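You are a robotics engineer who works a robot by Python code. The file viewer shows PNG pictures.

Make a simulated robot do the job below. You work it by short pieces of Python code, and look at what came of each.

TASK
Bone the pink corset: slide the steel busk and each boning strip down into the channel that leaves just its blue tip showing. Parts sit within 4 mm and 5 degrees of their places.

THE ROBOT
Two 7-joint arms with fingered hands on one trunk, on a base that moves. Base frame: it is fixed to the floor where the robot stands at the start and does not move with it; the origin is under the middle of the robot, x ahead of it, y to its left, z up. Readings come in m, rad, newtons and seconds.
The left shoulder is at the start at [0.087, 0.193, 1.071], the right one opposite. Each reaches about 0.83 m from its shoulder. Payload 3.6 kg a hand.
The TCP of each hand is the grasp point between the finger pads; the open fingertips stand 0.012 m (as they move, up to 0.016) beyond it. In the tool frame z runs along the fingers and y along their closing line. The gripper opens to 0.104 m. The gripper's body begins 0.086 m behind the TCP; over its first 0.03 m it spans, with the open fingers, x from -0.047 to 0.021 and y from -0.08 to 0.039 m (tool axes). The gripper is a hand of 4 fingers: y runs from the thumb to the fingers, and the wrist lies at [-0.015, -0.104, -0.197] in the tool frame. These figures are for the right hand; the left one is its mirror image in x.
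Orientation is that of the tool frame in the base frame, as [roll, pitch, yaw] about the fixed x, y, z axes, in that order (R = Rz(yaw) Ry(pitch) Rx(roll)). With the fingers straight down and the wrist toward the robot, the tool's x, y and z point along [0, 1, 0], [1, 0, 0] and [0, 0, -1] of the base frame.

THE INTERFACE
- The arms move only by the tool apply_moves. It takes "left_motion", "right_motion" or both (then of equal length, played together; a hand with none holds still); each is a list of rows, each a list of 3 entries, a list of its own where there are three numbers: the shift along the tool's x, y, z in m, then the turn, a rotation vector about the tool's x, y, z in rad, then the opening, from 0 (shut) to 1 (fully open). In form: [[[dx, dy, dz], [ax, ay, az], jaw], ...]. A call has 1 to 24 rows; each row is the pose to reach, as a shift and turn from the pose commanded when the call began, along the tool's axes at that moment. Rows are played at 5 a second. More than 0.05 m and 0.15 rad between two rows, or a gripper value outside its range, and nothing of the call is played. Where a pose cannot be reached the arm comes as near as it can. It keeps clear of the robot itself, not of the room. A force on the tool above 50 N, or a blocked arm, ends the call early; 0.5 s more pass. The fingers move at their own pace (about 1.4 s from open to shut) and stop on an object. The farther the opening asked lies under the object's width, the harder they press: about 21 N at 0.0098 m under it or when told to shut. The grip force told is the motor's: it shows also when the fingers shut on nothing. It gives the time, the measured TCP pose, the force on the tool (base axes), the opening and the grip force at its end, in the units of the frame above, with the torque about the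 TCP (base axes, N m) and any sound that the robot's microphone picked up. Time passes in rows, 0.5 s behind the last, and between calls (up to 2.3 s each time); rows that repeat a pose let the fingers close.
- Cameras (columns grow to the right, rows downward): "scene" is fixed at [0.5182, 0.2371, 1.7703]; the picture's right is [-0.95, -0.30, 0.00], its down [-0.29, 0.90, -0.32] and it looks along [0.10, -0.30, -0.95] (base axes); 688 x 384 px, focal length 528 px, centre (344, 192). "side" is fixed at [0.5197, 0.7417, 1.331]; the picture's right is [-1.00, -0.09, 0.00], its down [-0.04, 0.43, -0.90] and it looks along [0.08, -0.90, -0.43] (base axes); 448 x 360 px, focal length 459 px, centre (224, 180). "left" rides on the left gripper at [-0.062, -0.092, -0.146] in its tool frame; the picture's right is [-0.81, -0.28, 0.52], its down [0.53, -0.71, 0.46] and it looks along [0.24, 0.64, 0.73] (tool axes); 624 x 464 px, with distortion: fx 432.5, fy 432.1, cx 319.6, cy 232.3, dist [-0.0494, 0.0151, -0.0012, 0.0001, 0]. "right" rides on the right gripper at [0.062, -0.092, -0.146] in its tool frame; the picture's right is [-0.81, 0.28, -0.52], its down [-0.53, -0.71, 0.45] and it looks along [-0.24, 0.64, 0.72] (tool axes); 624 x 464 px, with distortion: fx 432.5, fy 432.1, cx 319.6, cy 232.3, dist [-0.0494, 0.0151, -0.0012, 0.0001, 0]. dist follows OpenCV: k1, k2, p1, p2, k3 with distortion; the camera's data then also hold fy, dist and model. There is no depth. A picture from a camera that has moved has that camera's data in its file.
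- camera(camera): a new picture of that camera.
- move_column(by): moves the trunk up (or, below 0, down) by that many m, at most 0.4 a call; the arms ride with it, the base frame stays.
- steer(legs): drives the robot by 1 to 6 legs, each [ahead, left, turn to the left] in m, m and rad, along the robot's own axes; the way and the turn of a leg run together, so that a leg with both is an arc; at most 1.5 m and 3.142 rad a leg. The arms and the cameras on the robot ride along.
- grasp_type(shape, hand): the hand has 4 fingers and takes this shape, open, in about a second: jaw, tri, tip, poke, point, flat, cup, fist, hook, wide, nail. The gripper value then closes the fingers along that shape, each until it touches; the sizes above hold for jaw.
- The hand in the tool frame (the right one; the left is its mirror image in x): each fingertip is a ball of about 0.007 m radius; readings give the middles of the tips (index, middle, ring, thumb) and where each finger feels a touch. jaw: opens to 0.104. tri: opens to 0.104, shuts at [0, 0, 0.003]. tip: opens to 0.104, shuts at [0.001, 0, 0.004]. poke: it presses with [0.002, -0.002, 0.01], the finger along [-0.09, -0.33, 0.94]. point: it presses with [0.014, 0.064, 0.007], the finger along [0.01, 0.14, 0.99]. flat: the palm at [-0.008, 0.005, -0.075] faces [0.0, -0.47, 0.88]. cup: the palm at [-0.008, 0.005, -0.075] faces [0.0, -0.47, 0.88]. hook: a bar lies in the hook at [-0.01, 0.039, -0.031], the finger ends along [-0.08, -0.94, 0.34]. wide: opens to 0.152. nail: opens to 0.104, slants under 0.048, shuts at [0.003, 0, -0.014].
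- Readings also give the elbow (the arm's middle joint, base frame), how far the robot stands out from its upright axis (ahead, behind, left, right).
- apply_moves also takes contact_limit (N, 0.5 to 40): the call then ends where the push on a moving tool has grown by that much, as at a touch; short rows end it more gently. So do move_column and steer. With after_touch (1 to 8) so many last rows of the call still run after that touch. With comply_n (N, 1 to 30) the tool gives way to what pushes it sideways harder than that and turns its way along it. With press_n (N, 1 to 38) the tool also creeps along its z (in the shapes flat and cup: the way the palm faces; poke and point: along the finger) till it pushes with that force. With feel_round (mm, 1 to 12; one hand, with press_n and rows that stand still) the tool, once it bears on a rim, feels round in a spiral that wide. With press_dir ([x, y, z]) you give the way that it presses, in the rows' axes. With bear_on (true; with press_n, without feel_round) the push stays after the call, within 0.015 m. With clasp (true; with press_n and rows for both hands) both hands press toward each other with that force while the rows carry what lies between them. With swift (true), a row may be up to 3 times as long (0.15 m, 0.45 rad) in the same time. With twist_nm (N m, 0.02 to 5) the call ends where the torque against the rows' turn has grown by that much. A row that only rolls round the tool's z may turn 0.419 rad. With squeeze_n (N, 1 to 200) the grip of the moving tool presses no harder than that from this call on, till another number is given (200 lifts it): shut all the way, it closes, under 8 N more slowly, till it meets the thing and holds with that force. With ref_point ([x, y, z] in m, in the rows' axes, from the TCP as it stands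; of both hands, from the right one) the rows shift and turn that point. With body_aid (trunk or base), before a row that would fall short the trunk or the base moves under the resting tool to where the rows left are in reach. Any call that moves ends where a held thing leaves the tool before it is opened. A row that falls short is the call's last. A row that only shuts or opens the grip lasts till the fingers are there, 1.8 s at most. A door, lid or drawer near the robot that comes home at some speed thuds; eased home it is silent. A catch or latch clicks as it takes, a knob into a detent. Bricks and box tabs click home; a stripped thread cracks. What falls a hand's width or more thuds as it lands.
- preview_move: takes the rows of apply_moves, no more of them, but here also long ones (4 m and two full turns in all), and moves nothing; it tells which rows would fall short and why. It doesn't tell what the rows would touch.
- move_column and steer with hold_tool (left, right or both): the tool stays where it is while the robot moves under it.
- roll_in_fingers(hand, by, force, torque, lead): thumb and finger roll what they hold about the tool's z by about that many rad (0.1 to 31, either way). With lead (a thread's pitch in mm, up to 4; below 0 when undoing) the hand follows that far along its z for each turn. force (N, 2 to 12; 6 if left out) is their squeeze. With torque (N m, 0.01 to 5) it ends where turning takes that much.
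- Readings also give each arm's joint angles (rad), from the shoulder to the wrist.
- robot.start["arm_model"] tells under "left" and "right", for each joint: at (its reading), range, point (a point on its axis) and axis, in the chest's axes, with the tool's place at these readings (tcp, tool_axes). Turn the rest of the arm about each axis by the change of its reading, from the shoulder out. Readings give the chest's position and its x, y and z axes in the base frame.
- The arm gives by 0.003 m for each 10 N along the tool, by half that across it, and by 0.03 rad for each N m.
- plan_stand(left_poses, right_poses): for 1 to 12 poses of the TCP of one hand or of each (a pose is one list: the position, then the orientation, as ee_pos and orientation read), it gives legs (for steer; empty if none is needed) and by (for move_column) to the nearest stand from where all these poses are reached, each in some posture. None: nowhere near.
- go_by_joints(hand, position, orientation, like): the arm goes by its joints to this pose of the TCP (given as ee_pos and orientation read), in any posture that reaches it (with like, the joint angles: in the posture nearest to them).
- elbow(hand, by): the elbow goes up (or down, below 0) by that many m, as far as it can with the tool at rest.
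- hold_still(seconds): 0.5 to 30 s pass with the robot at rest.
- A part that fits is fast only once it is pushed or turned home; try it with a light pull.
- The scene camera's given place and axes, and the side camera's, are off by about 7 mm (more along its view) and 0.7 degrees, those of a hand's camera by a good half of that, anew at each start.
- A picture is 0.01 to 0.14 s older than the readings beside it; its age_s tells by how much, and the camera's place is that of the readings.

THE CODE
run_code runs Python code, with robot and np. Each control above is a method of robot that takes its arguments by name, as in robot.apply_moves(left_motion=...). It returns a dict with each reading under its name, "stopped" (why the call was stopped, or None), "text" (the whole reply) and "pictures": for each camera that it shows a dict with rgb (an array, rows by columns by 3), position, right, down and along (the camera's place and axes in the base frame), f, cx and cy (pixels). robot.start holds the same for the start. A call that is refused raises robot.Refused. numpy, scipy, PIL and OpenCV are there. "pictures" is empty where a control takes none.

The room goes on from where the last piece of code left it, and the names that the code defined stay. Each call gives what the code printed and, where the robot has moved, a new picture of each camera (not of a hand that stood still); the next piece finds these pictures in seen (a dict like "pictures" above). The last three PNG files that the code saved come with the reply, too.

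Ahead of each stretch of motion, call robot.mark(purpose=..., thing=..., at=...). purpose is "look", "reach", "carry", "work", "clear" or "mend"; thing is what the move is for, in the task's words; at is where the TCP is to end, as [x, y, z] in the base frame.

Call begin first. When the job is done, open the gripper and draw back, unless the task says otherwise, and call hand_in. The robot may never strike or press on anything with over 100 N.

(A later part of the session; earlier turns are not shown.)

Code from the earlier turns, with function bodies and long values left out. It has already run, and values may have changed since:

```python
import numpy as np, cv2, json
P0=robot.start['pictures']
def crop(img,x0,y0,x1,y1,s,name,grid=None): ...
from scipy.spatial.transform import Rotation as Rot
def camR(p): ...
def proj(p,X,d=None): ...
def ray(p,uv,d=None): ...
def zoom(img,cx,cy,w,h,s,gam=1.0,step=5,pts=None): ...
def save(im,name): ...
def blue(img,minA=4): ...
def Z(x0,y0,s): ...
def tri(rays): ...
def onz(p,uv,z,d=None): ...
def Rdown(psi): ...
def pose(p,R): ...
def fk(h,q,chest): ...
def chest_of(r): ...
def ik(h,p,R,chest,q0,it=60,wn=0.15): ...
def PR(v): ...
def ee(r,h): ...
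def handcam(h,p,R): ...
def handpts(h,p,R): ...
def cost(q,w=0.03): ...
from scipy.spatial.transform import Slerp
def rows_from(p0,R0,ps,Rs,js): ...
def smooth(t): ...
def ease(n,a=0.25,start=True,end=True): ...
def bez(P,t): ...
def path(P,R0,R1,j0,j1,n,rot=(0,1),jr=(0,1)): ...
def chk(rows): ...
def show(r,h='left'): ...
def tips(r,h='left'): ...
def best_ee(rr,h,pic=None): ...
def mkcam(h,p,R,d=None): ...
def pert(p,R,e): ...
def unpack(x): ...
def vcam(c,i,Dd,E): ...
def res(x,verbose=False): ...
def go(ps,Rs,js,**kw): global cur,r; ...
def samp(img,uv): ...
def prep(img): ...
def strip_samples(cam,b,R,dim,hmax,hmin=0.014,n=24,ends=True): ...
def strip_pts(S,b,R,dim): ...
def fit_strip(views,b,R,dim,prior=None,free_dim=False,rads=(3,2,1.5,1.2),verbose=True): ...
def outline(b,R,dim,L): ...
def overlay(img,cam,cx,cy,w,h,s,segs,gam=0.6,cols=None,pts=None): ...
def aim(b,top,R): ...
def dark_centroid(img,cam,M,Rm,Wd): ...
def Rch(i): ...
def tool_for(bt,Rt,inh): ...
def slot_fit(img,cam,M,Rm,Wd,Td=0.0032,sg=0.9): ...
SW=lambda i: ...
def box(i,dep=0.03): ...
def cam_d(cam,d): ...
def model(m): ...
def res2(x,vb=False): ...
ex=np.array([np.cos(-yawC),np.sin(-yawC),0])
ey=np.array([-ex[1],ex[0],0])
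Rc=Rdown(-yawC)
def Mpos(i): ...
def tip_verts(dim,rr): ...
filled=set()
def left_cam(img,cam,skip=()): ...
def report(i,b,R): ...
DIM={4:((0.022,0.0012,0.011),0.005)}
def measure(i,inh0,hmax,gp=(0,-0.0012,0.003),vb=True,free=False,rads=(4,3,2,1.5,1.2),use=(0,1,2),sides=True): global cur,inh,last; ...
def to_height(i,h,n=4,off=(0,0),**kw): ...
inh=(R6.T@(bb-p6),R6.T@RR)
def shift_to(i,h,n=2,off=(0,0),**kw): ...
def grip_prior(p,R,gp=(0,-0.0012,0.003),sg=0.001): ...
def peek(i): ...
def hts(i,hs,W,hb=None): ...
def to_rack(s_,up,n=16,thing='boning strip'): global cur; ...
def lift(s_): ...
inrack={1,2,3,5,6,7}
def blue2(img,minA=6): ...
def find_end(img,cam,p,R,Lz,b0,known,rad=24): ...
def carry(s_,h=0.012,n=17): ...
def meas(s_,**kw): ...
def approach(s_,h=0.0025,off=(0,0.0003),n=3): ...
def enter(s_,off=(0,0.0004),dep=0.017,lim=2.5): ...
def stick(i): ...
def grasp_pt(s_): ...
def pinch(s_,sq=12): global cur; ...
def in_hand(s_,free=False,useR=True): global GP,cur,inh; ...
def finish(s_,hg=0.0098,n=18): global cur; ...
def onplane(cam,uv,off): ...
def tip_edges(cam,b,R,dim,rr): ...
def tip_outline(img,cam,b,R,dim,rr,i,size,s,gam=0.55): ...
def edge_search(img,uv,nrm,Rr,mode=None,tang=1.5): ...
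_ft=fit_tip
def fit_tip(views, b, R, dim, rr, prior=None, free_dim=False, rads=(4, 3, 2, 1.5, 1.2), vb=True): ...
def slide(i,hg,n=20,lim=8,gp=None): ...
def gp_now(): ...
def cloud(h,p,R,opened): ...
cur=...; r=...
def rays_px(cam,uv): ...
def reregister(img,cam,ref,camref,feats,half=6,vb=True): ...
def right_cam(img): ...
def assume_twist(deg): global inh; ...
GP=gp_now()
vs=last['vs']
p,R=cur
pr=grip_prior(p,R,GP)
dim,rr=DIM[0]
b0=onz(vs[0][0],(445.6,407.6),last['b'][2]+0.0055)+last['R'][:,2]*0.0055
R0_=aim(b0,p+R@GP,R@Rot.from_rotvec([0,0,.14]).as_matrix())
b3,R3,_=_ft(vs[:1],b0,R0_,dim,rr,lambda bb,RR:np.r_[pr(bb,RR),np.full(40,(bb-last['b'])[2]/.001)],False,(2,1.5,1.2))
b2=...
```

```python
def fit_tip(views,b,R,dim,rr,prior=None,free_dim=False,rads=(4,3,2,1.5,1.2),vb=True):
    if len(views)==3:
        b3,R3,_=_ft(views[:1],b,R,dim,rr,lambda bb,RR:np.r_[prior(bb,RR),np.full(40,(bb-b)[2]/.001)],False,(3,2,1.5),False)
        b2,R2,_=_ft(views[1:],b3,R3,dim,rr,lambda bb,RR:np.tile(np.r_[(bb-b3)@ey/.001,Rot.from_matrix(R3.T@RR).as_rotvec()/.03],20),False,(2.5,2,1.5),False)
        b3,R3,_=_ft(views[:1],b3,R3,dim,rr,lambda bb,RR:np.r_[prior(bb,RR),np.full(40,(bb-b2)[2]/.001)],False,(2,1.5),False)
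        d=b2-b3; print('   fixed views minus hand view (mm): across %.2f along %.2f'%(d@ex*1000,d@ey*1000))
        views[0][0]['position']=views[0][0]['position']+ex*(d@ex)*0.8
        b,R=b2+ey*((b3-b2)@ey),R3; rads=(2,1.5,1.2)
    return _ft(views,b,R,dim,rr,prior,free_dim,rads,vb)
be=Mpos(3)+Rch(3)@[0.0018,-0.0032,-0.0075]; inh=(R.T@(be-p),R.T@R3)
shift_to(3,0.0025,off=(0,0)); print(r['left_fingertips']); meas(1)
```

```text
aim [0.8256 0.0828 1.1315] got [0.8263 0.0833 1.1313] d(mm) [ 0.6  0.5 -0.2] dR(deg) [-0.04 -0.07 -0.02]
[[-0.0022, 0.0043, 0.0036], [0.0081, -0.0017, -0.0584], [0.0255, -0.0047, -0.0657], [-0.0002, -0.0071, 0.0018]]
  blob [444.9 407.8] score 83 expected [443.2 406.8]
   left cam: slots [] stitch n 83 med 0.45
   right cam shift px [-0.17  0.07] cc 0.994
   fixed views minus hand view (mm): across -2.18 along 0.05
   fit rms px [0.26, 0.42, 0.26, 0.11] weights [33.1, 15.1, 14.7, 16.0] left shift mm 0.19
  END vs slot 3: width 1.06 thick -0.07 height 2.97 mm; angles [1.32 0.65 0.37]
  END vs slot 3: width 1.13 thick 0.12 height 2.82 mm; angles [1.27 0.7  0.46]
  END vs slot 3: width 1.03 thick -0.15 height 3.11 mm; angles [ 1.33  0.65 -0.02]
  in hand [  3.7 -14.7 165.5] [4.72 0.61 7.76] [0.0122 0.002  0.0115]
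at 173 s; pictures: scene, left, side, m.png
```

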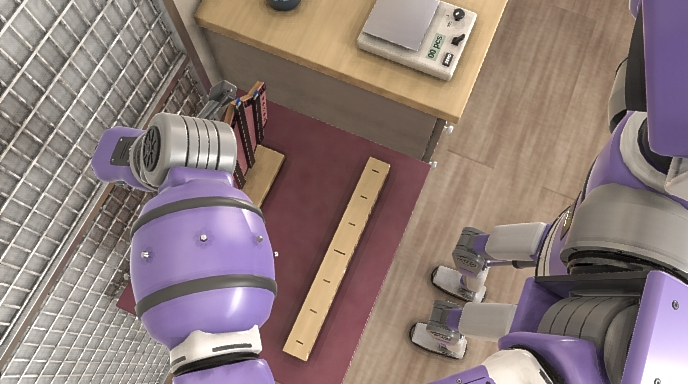

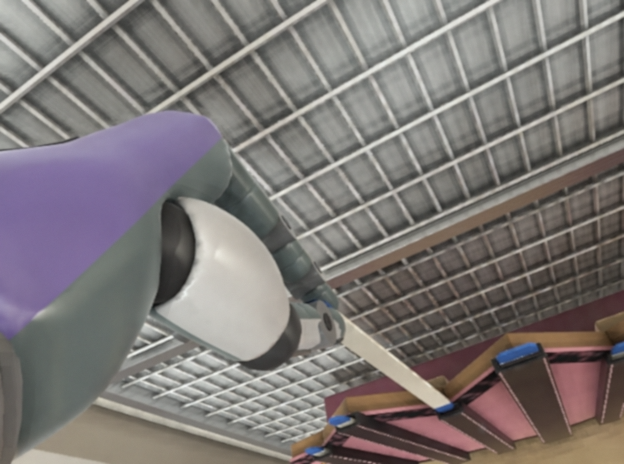

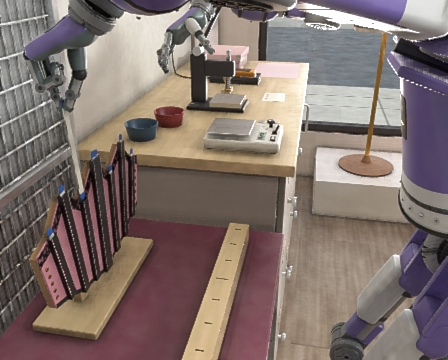

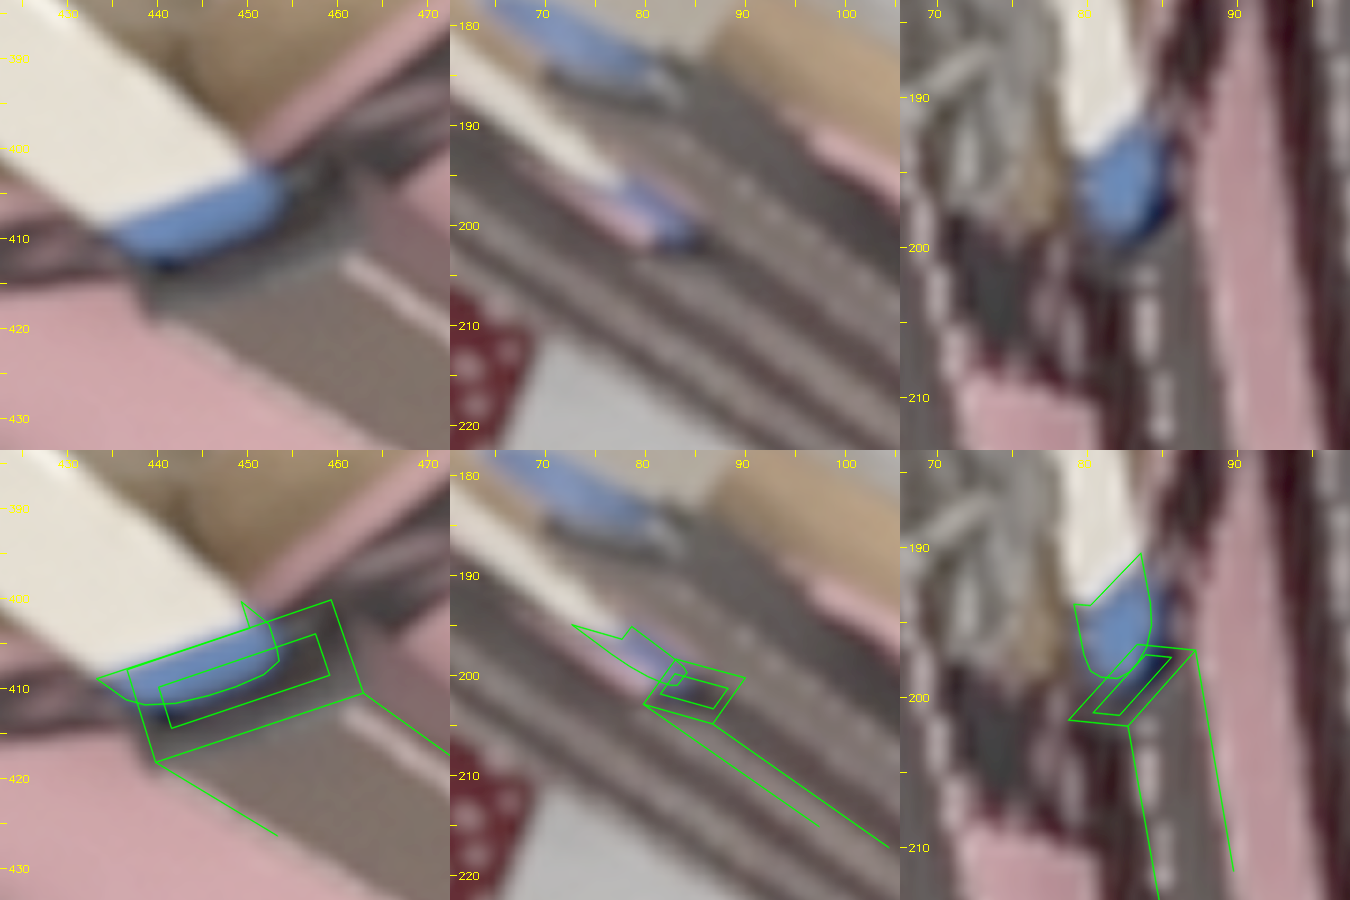

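```python
enter(1,off=(0,-0.0002))
```

```text
aim [0.8261 0.081  1.1114] got [0.826  0.0812 1.1106] d(mm) [-0.1  0.2 -0.8] dR(deg) [0.02 0.02 0.  ]
  stopped None force [0.4, -0.6, -0.4] [[-0.001, 0.0001, 0.0039], None, None, [-0.0008, -0.0027, 0.0027]]
at 175 s; pictures: scene, left, side, m.png
```

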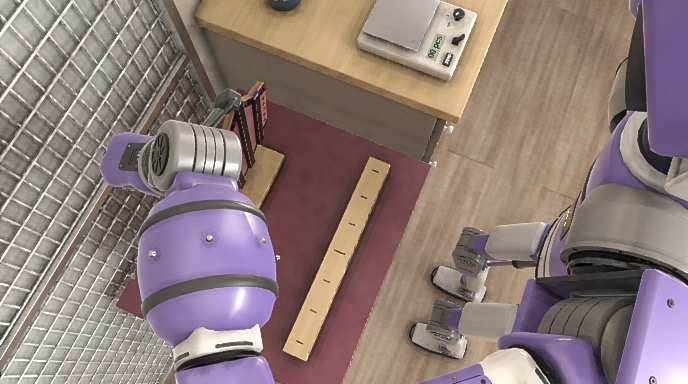

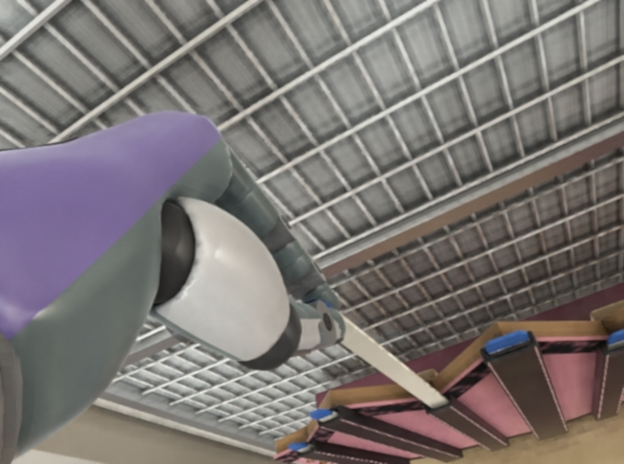

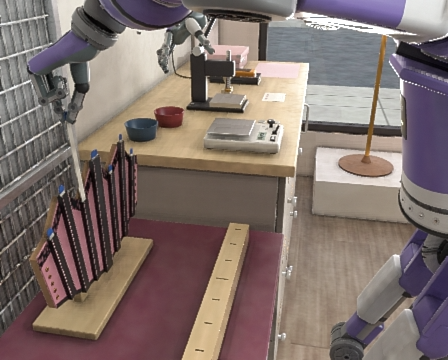

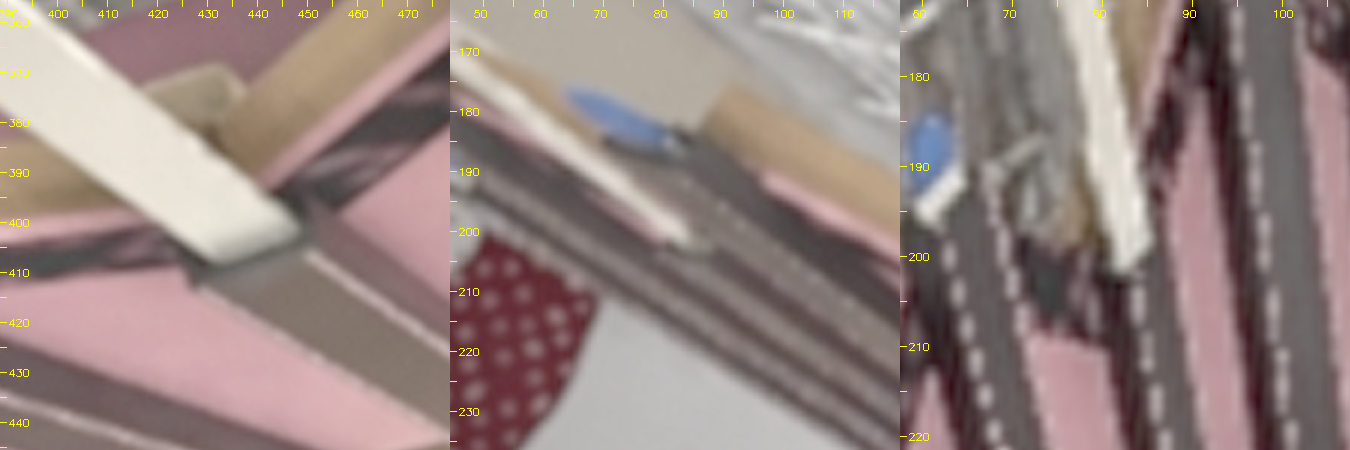

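```python
finish(1,hg=0.0115)
if r['stopped'] is None: stick(3)
```

```text
axis at grip [ 1.1 -1.5  3. ] GP [-0.0009 -0.0012  0.003 ]
  grip point off axis [  -1.4    3.1 -145.4]
aim [0.822  0.0762 0.977 ] got [0.8215 0.0758 0.9779] d(mm) [-0.5 -0.4  1. ] dR(deg) [-0.04 -0.13 -0.02]
  stopped stopped in row 14 (left hand): the force on the tool changed by as much as was asked; the commanded pose now lies on the row's line, as far along as the tool got force [-2.4, -1.4, -0.4] [[-0.0016, 0.0, 0.0037], None, None, [-0.0002, -0.0005, 0.0033]]
at 181 s; pictures: scene, left, side, m.png
```

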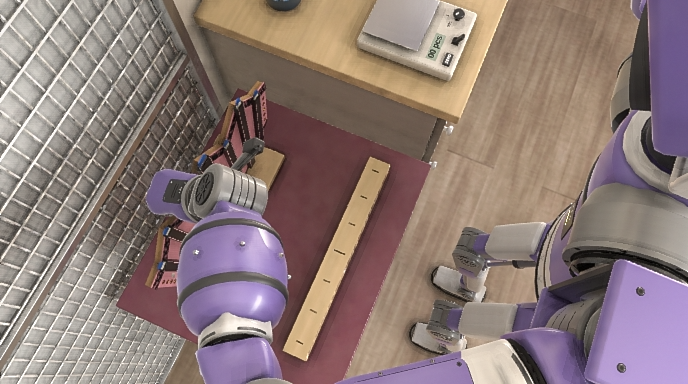

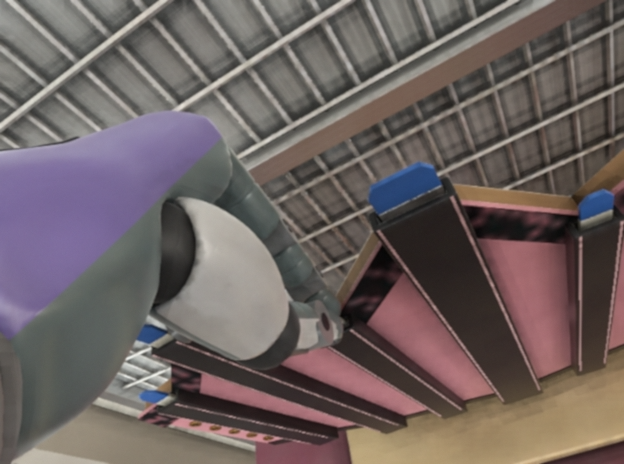

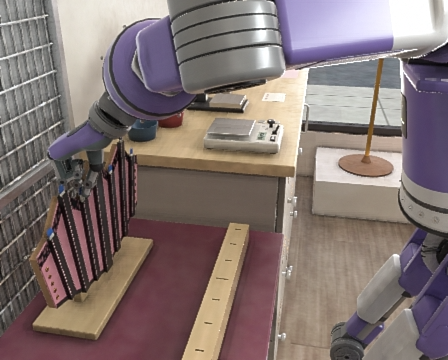

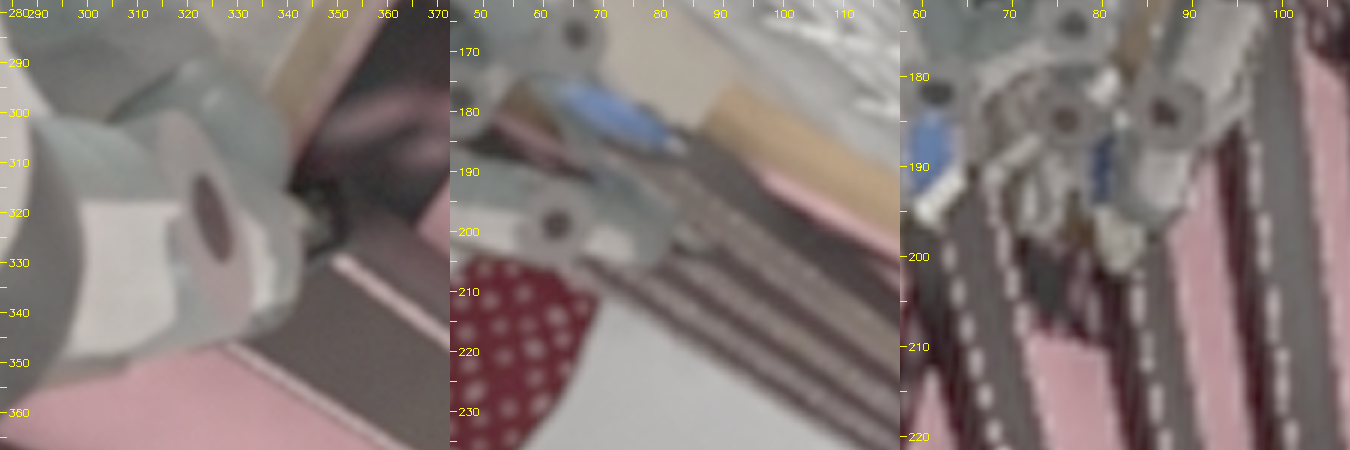

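```python
robot.mark(purpose='clear',thing='boning strip',at=cur[0].tolist())
go([cur[0]],[cur[1]],[0.25]); show(r); peek(3); stick(3)
```

```text
aim [0.8215 0.0758 0.9779] got [0.8221 0.0762 0.9781] d(mm) [0.5 0.4 0.2] dR(deg) [ 0.07 -0.02 -0.01]
t 182.7 stopped None
   left_ee_pos [0.8221, 0.0758, 0.9779]
   left_orientation [3.086, 0.052, 1.6]
   left_wrist_force [-0.2, 0.2, 0.1]
   left_mean force [-1.04, 0.29, 0.06]
   left_moment [0.01, 0.0, 0.02]
   left_width 0.0242
   left_grip_force 0.1
   left_shape tip
   left_fingertips [[-0.0002, 0.0213, 0.0043], [0.008, -0.0039, -0.0488], [0.0256, -0.0073, -0.0561], [0.0004, -0.0204, 0.0031]]
   left_joint angles [1.859, 0.749, -1.944, 1.733, 0.775, -0.97, 1.501]
   left_elbow [0.5557, 0.3218, 1.2711]
   right cam shift px [-0.12  0.06] cc 0.988
   fit rms px [0.64, 0.22] weights [10.3, 13.6] left shift mm 0.0
  channel 3 top stands out [ 0.8 -0.  15.5]
at 183 s; pictures: scene, left, side, m.png
```

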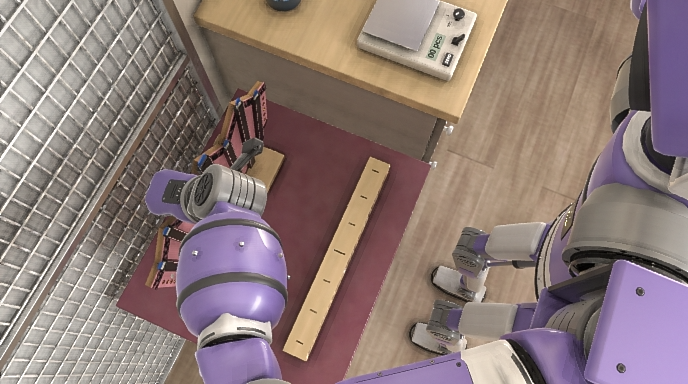

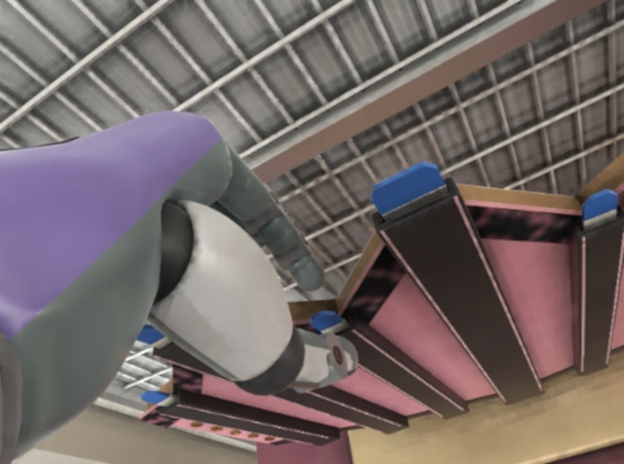

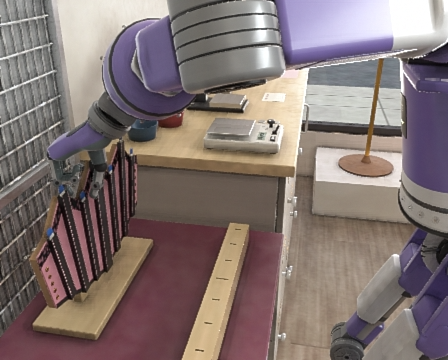

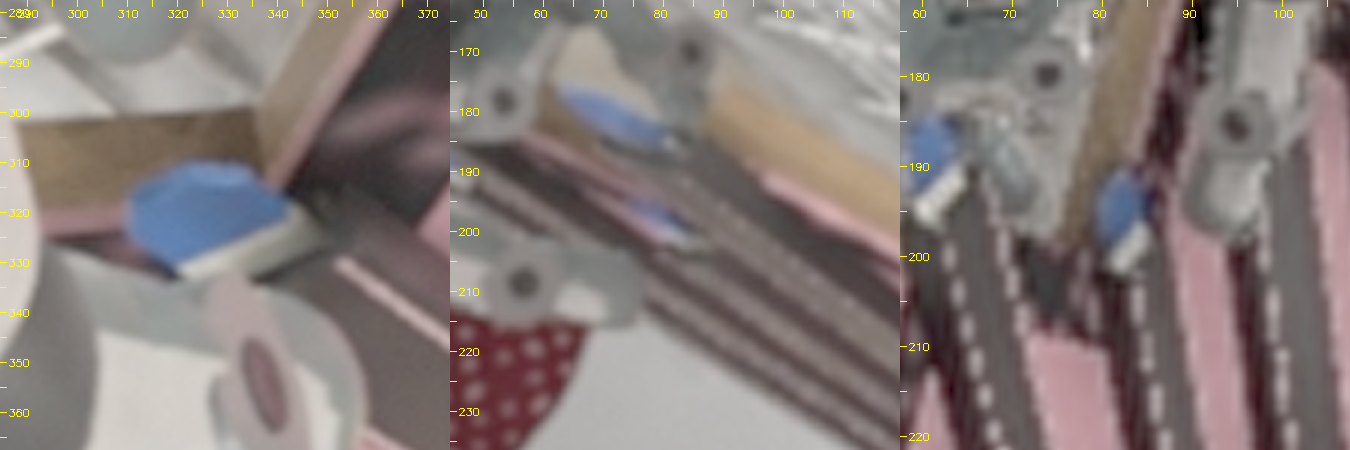

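```python
filled.add(3)
cur=best_ee(r,'left',seen['left']); p0=cur[0]; up=-Rch(3)[:,2]; pe=np.array([0.61,0.13,1.14])
robot.mark(purpose='clear',thing='pink corset',at=pe.tolist())
a=[p0+up*0.012,p0+up*0.032]; ts=ease(12,start=False)
P=[a[-1],p0+up*0.12,np.array([0.72,0.11,1.14]),pe]; sl=Slerp([0,1],Rot.from_matrix([cur[1],Rc]))
ps=a+[bez(P,t) for t in ts]; Rs=[cur[1]]*2+[sl(float(min(t,1))).as_matrix() for t in ts]; js=[0.25]*4+list(np.linspace(0.35,1,10))
rows=rows_from(*cur,ps,Rs,js); print(chk(rows)); t=robot.preview_move(left_motion=rows)['text']; print(t.split('\n')[0]); assert 'every row is in reach' in t
go(ps,Rs,js); show(r)
for i in range(1,8): stick(i)
pl=robot.camera(camera='left')['pictures']['left']['rgb']; psd=robot.camera(camera='side')['pictures']['side']['rgb']
save(zoom(pl,450,210,348,300,3.4,0.7,step=10),'a.png'); save(zoom(psd,95,230,140,210,5.5,0.7),'b.png')
print('corset base shift px',cv2.phaseCorrelate(cv2.cvtColor(P0['side']['rgb'][250:345,25:160],cv2.COLOR_RGB2GRAY).astype(np.float32),cv2.cvtColor(psd[250:345,25:160],cv2.COLOR_RGB2GRAY).astype(np.float32)))
```

```text
(np.float64(0.0306), np.float64(0.014))
left hand would fall short: row 13, 14 (row 13: joint 4 at its end (1 is at the shoulder); short by 0.014 m and 0.0 rad; the last pose is in reach with the trunk moved by -0.1 m; with body_aid the robot looks for a place from which the rows are in reach)
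Traceback (most recent call last):
  File "code93", line 8, in <module>
    rows=rows_from(*cur,ps,Rs,js); print(chk(rows)); t=robot.preview_move(left_motion=rows)['text']; print(t.split('\n')[0]); assert 'every row is in reach' in t
                                                                                                                                     ^^^^^^^^^^^^^^^^^^^^^^^^^^^^
AssertionError
at 183 s; pictures: scene, side
```

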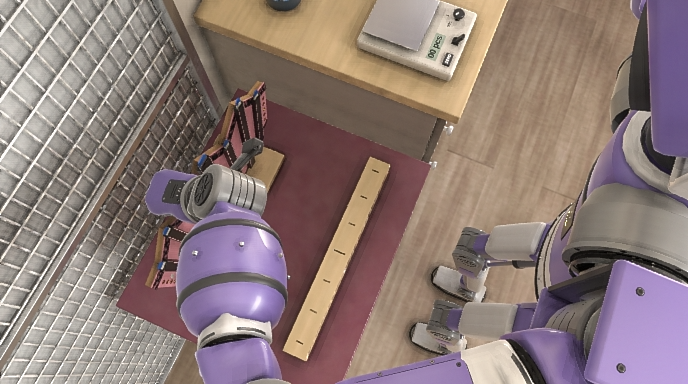

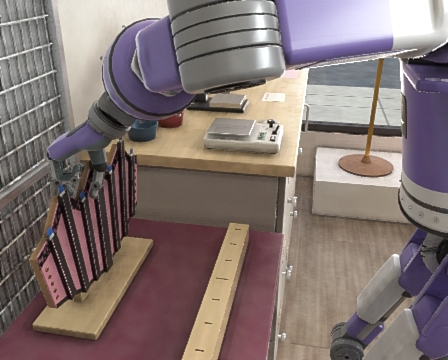

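```python
pe=np.array([0.66,0.17,1.14])
robot.mark(purpose='clear',thing='pink corset',at=pe.tolist())
P=[a[-1],p0+up*0.12,np.array([0.75,0.12,1.14]),pe]
ps=a+[bez(P,t) for t in ts]
rows=rows_from(*cur,ps,Rs,js); print(chk(rows)); t=robot.preview_move(left_motion=rows)['text']; print(t.split('\n')[0]); assert 'every row is in reach' in t
go(ps,Rs,js); show(r)
for i in range(1,8): stick(i)
pl=robot.camera(camera='left')['pictures']['left']['rgb']; psd=robot.camera(camera='side')['pictures']['side']['rgb']
save(zoom(pl,450,210,348,300,3.4,0.7,step=10),'a.png'); save(zoom(psd,95,230,140,210,5.5,0.7),'b.png')
print('corset base shift px',cv2.phaseCorrelate(cv2.cvtColor(P0['side']['rgb'][250:345,25:160],cv2.COLOR_RGB2GRAY).astype(np.float32),cv2.cvtColor(psd[250:345,25:160],cv2.COLOR_RGB2GRAY).astype(np.float32)))
```

```text
(np.float64(0.0269), np.float64(0.014))
every row is in reach
aim [0.66 0.17 1.14] got [0.6592 0.1691 1.1393] d(mm) [-0.8 -0.9 -0.7] dR(deg) [-0.53 -0.02  0.56]
t 186.0 stopped None
   left_ee_pos [0.659, 0.1691, 1.1403]
   left_orientation [3.14, 0.009, 1.482]
   left_wrist_force [-0.7, -0.7, 0.1]
   left_moment [-0.02, -0.01, -0.02]
   left_width 0.0929
   left_grip_force 0.0
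   left_shape tip
   left_fingertips [[-0.0006, 0.0564, 0.003], [0.0079, -0.0027, -0.0463], [0.0249, -0.0071, -0.0543], [0.0003, -0.0579, 0.0013]]
   left_joint angles [2.344, 1.349, -1.848, 2.396, 1.227, -1.312, 1.112]
   left_elbow [0.4118, 0.4426, 1.3116]
   right cam shift px [-0.11  0.03] cc 0.996
   fit rms px [0.45, 0.25] weights [11.0, 15.6] left shift mm 0.0
  channel 1 top stands out [ 0.5 -0.  15.4]
   right cam shift px [-0.15  0.07] cc 0.996
   fit rms px [0.29, 0.33] weights [17.4, 14.9] left shift mm 0.0
  channel 2 top stands out [ 0.7 -0.3 15. ]
   right cam shift px [-0.14  0.05] cc 0.996
   fit rms px [0.6, 0.28] weights [12.7, 13.6] left shift mm 0.0
  channel 3 top stands out [ 0.8 -0.1 15.6]
   right cam shift px [-0.15  0.07] cc 0.996
   fit rms px [0.24, 0.27] weights [21.1, 17.7] left shift mm 0.0
  channel 4 top stands out [-0.1 -0.3 14.9]
   right cam shift px [-0.14  0.08] cc 0.996
   fit rms px [0.39, 0.22] weights [19.9, 11.3] left shift mm 0.0
  channel 5 top stands out [-1.1  0.6 14.8]
   right cam shift px [-0.11  0.05] cc 0.996
   fit rms px [0.27, 0.2] weights [22.2, 12.7] left shift mm 0.0
  channel 6 top stands out [-0.7  0.2 14.6]
   right cam shift px [-0.15  0.07] cc 0.996
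   fit rms px [0.24, 0.12] weights [20.0, 12.1] left shift mm 0.0
  channel 7 top stands out [-0.2 -0.4 14.7]
corset base shift px ((0.5386257833166184, 0.0006588615475635606), 0.9579274907524203)
at 204 s; pictures: scene, left, side, a.png, b.png
```

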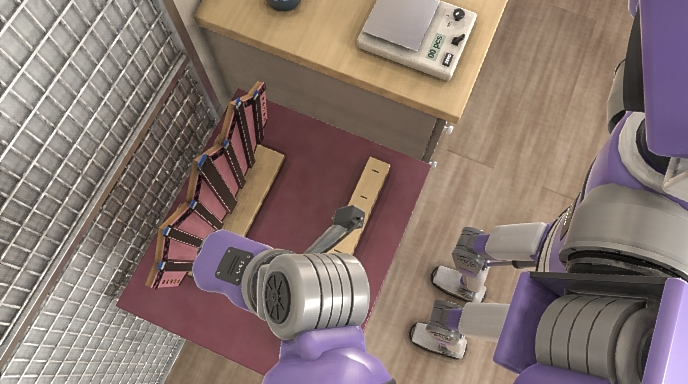

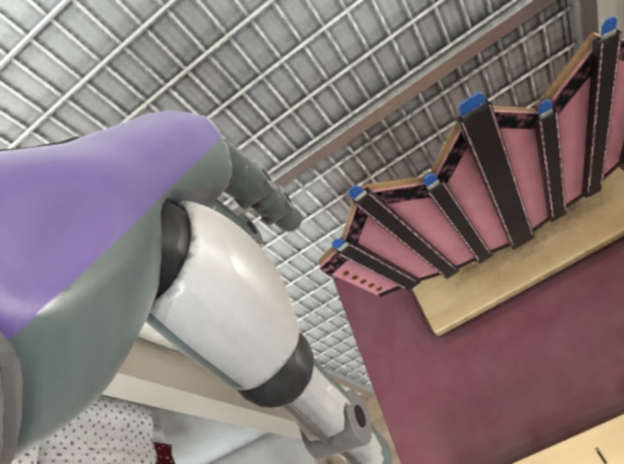

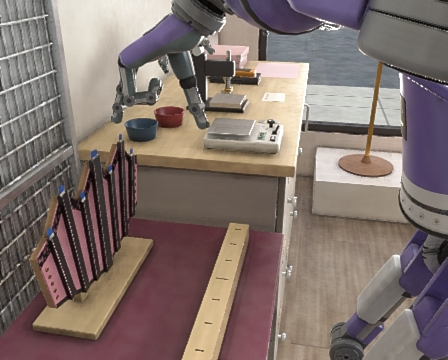

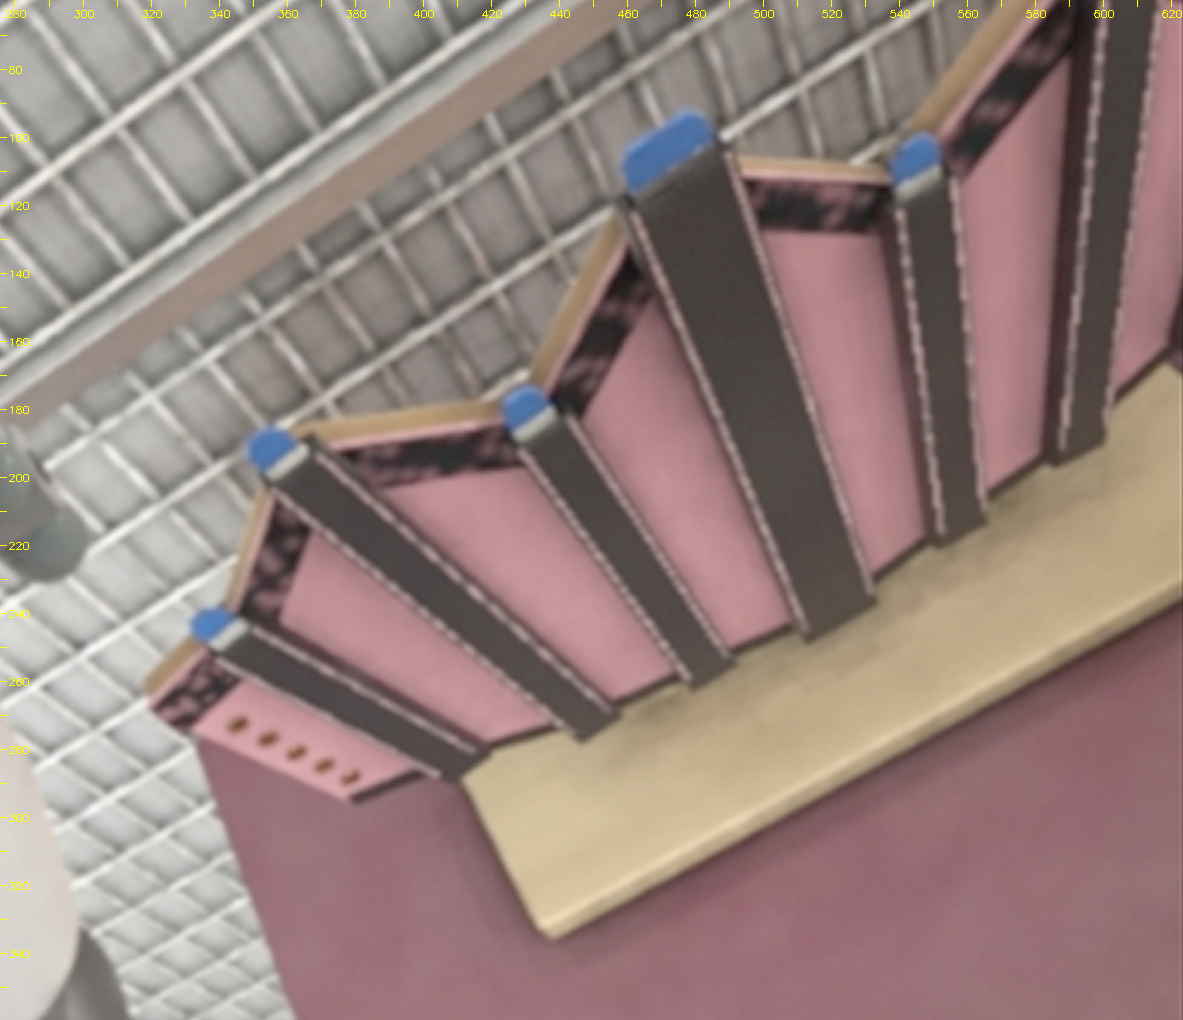

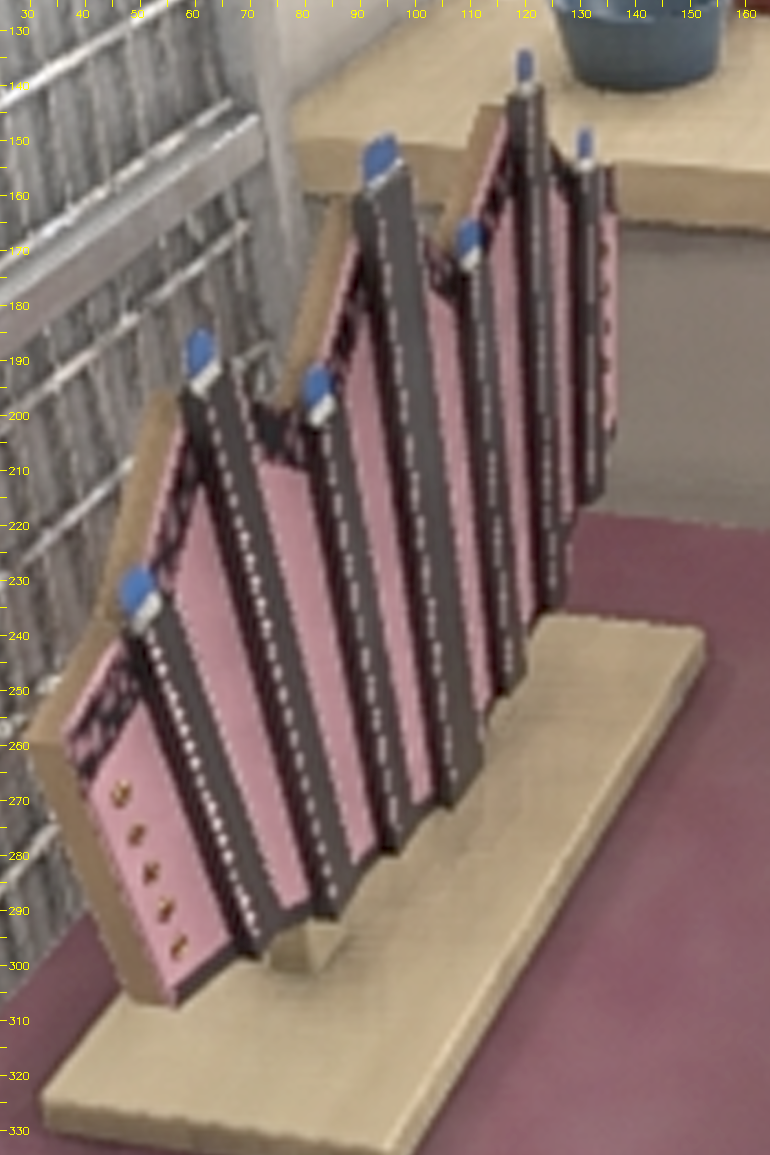

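Request:
hand_in()

```text
Handed in.
```

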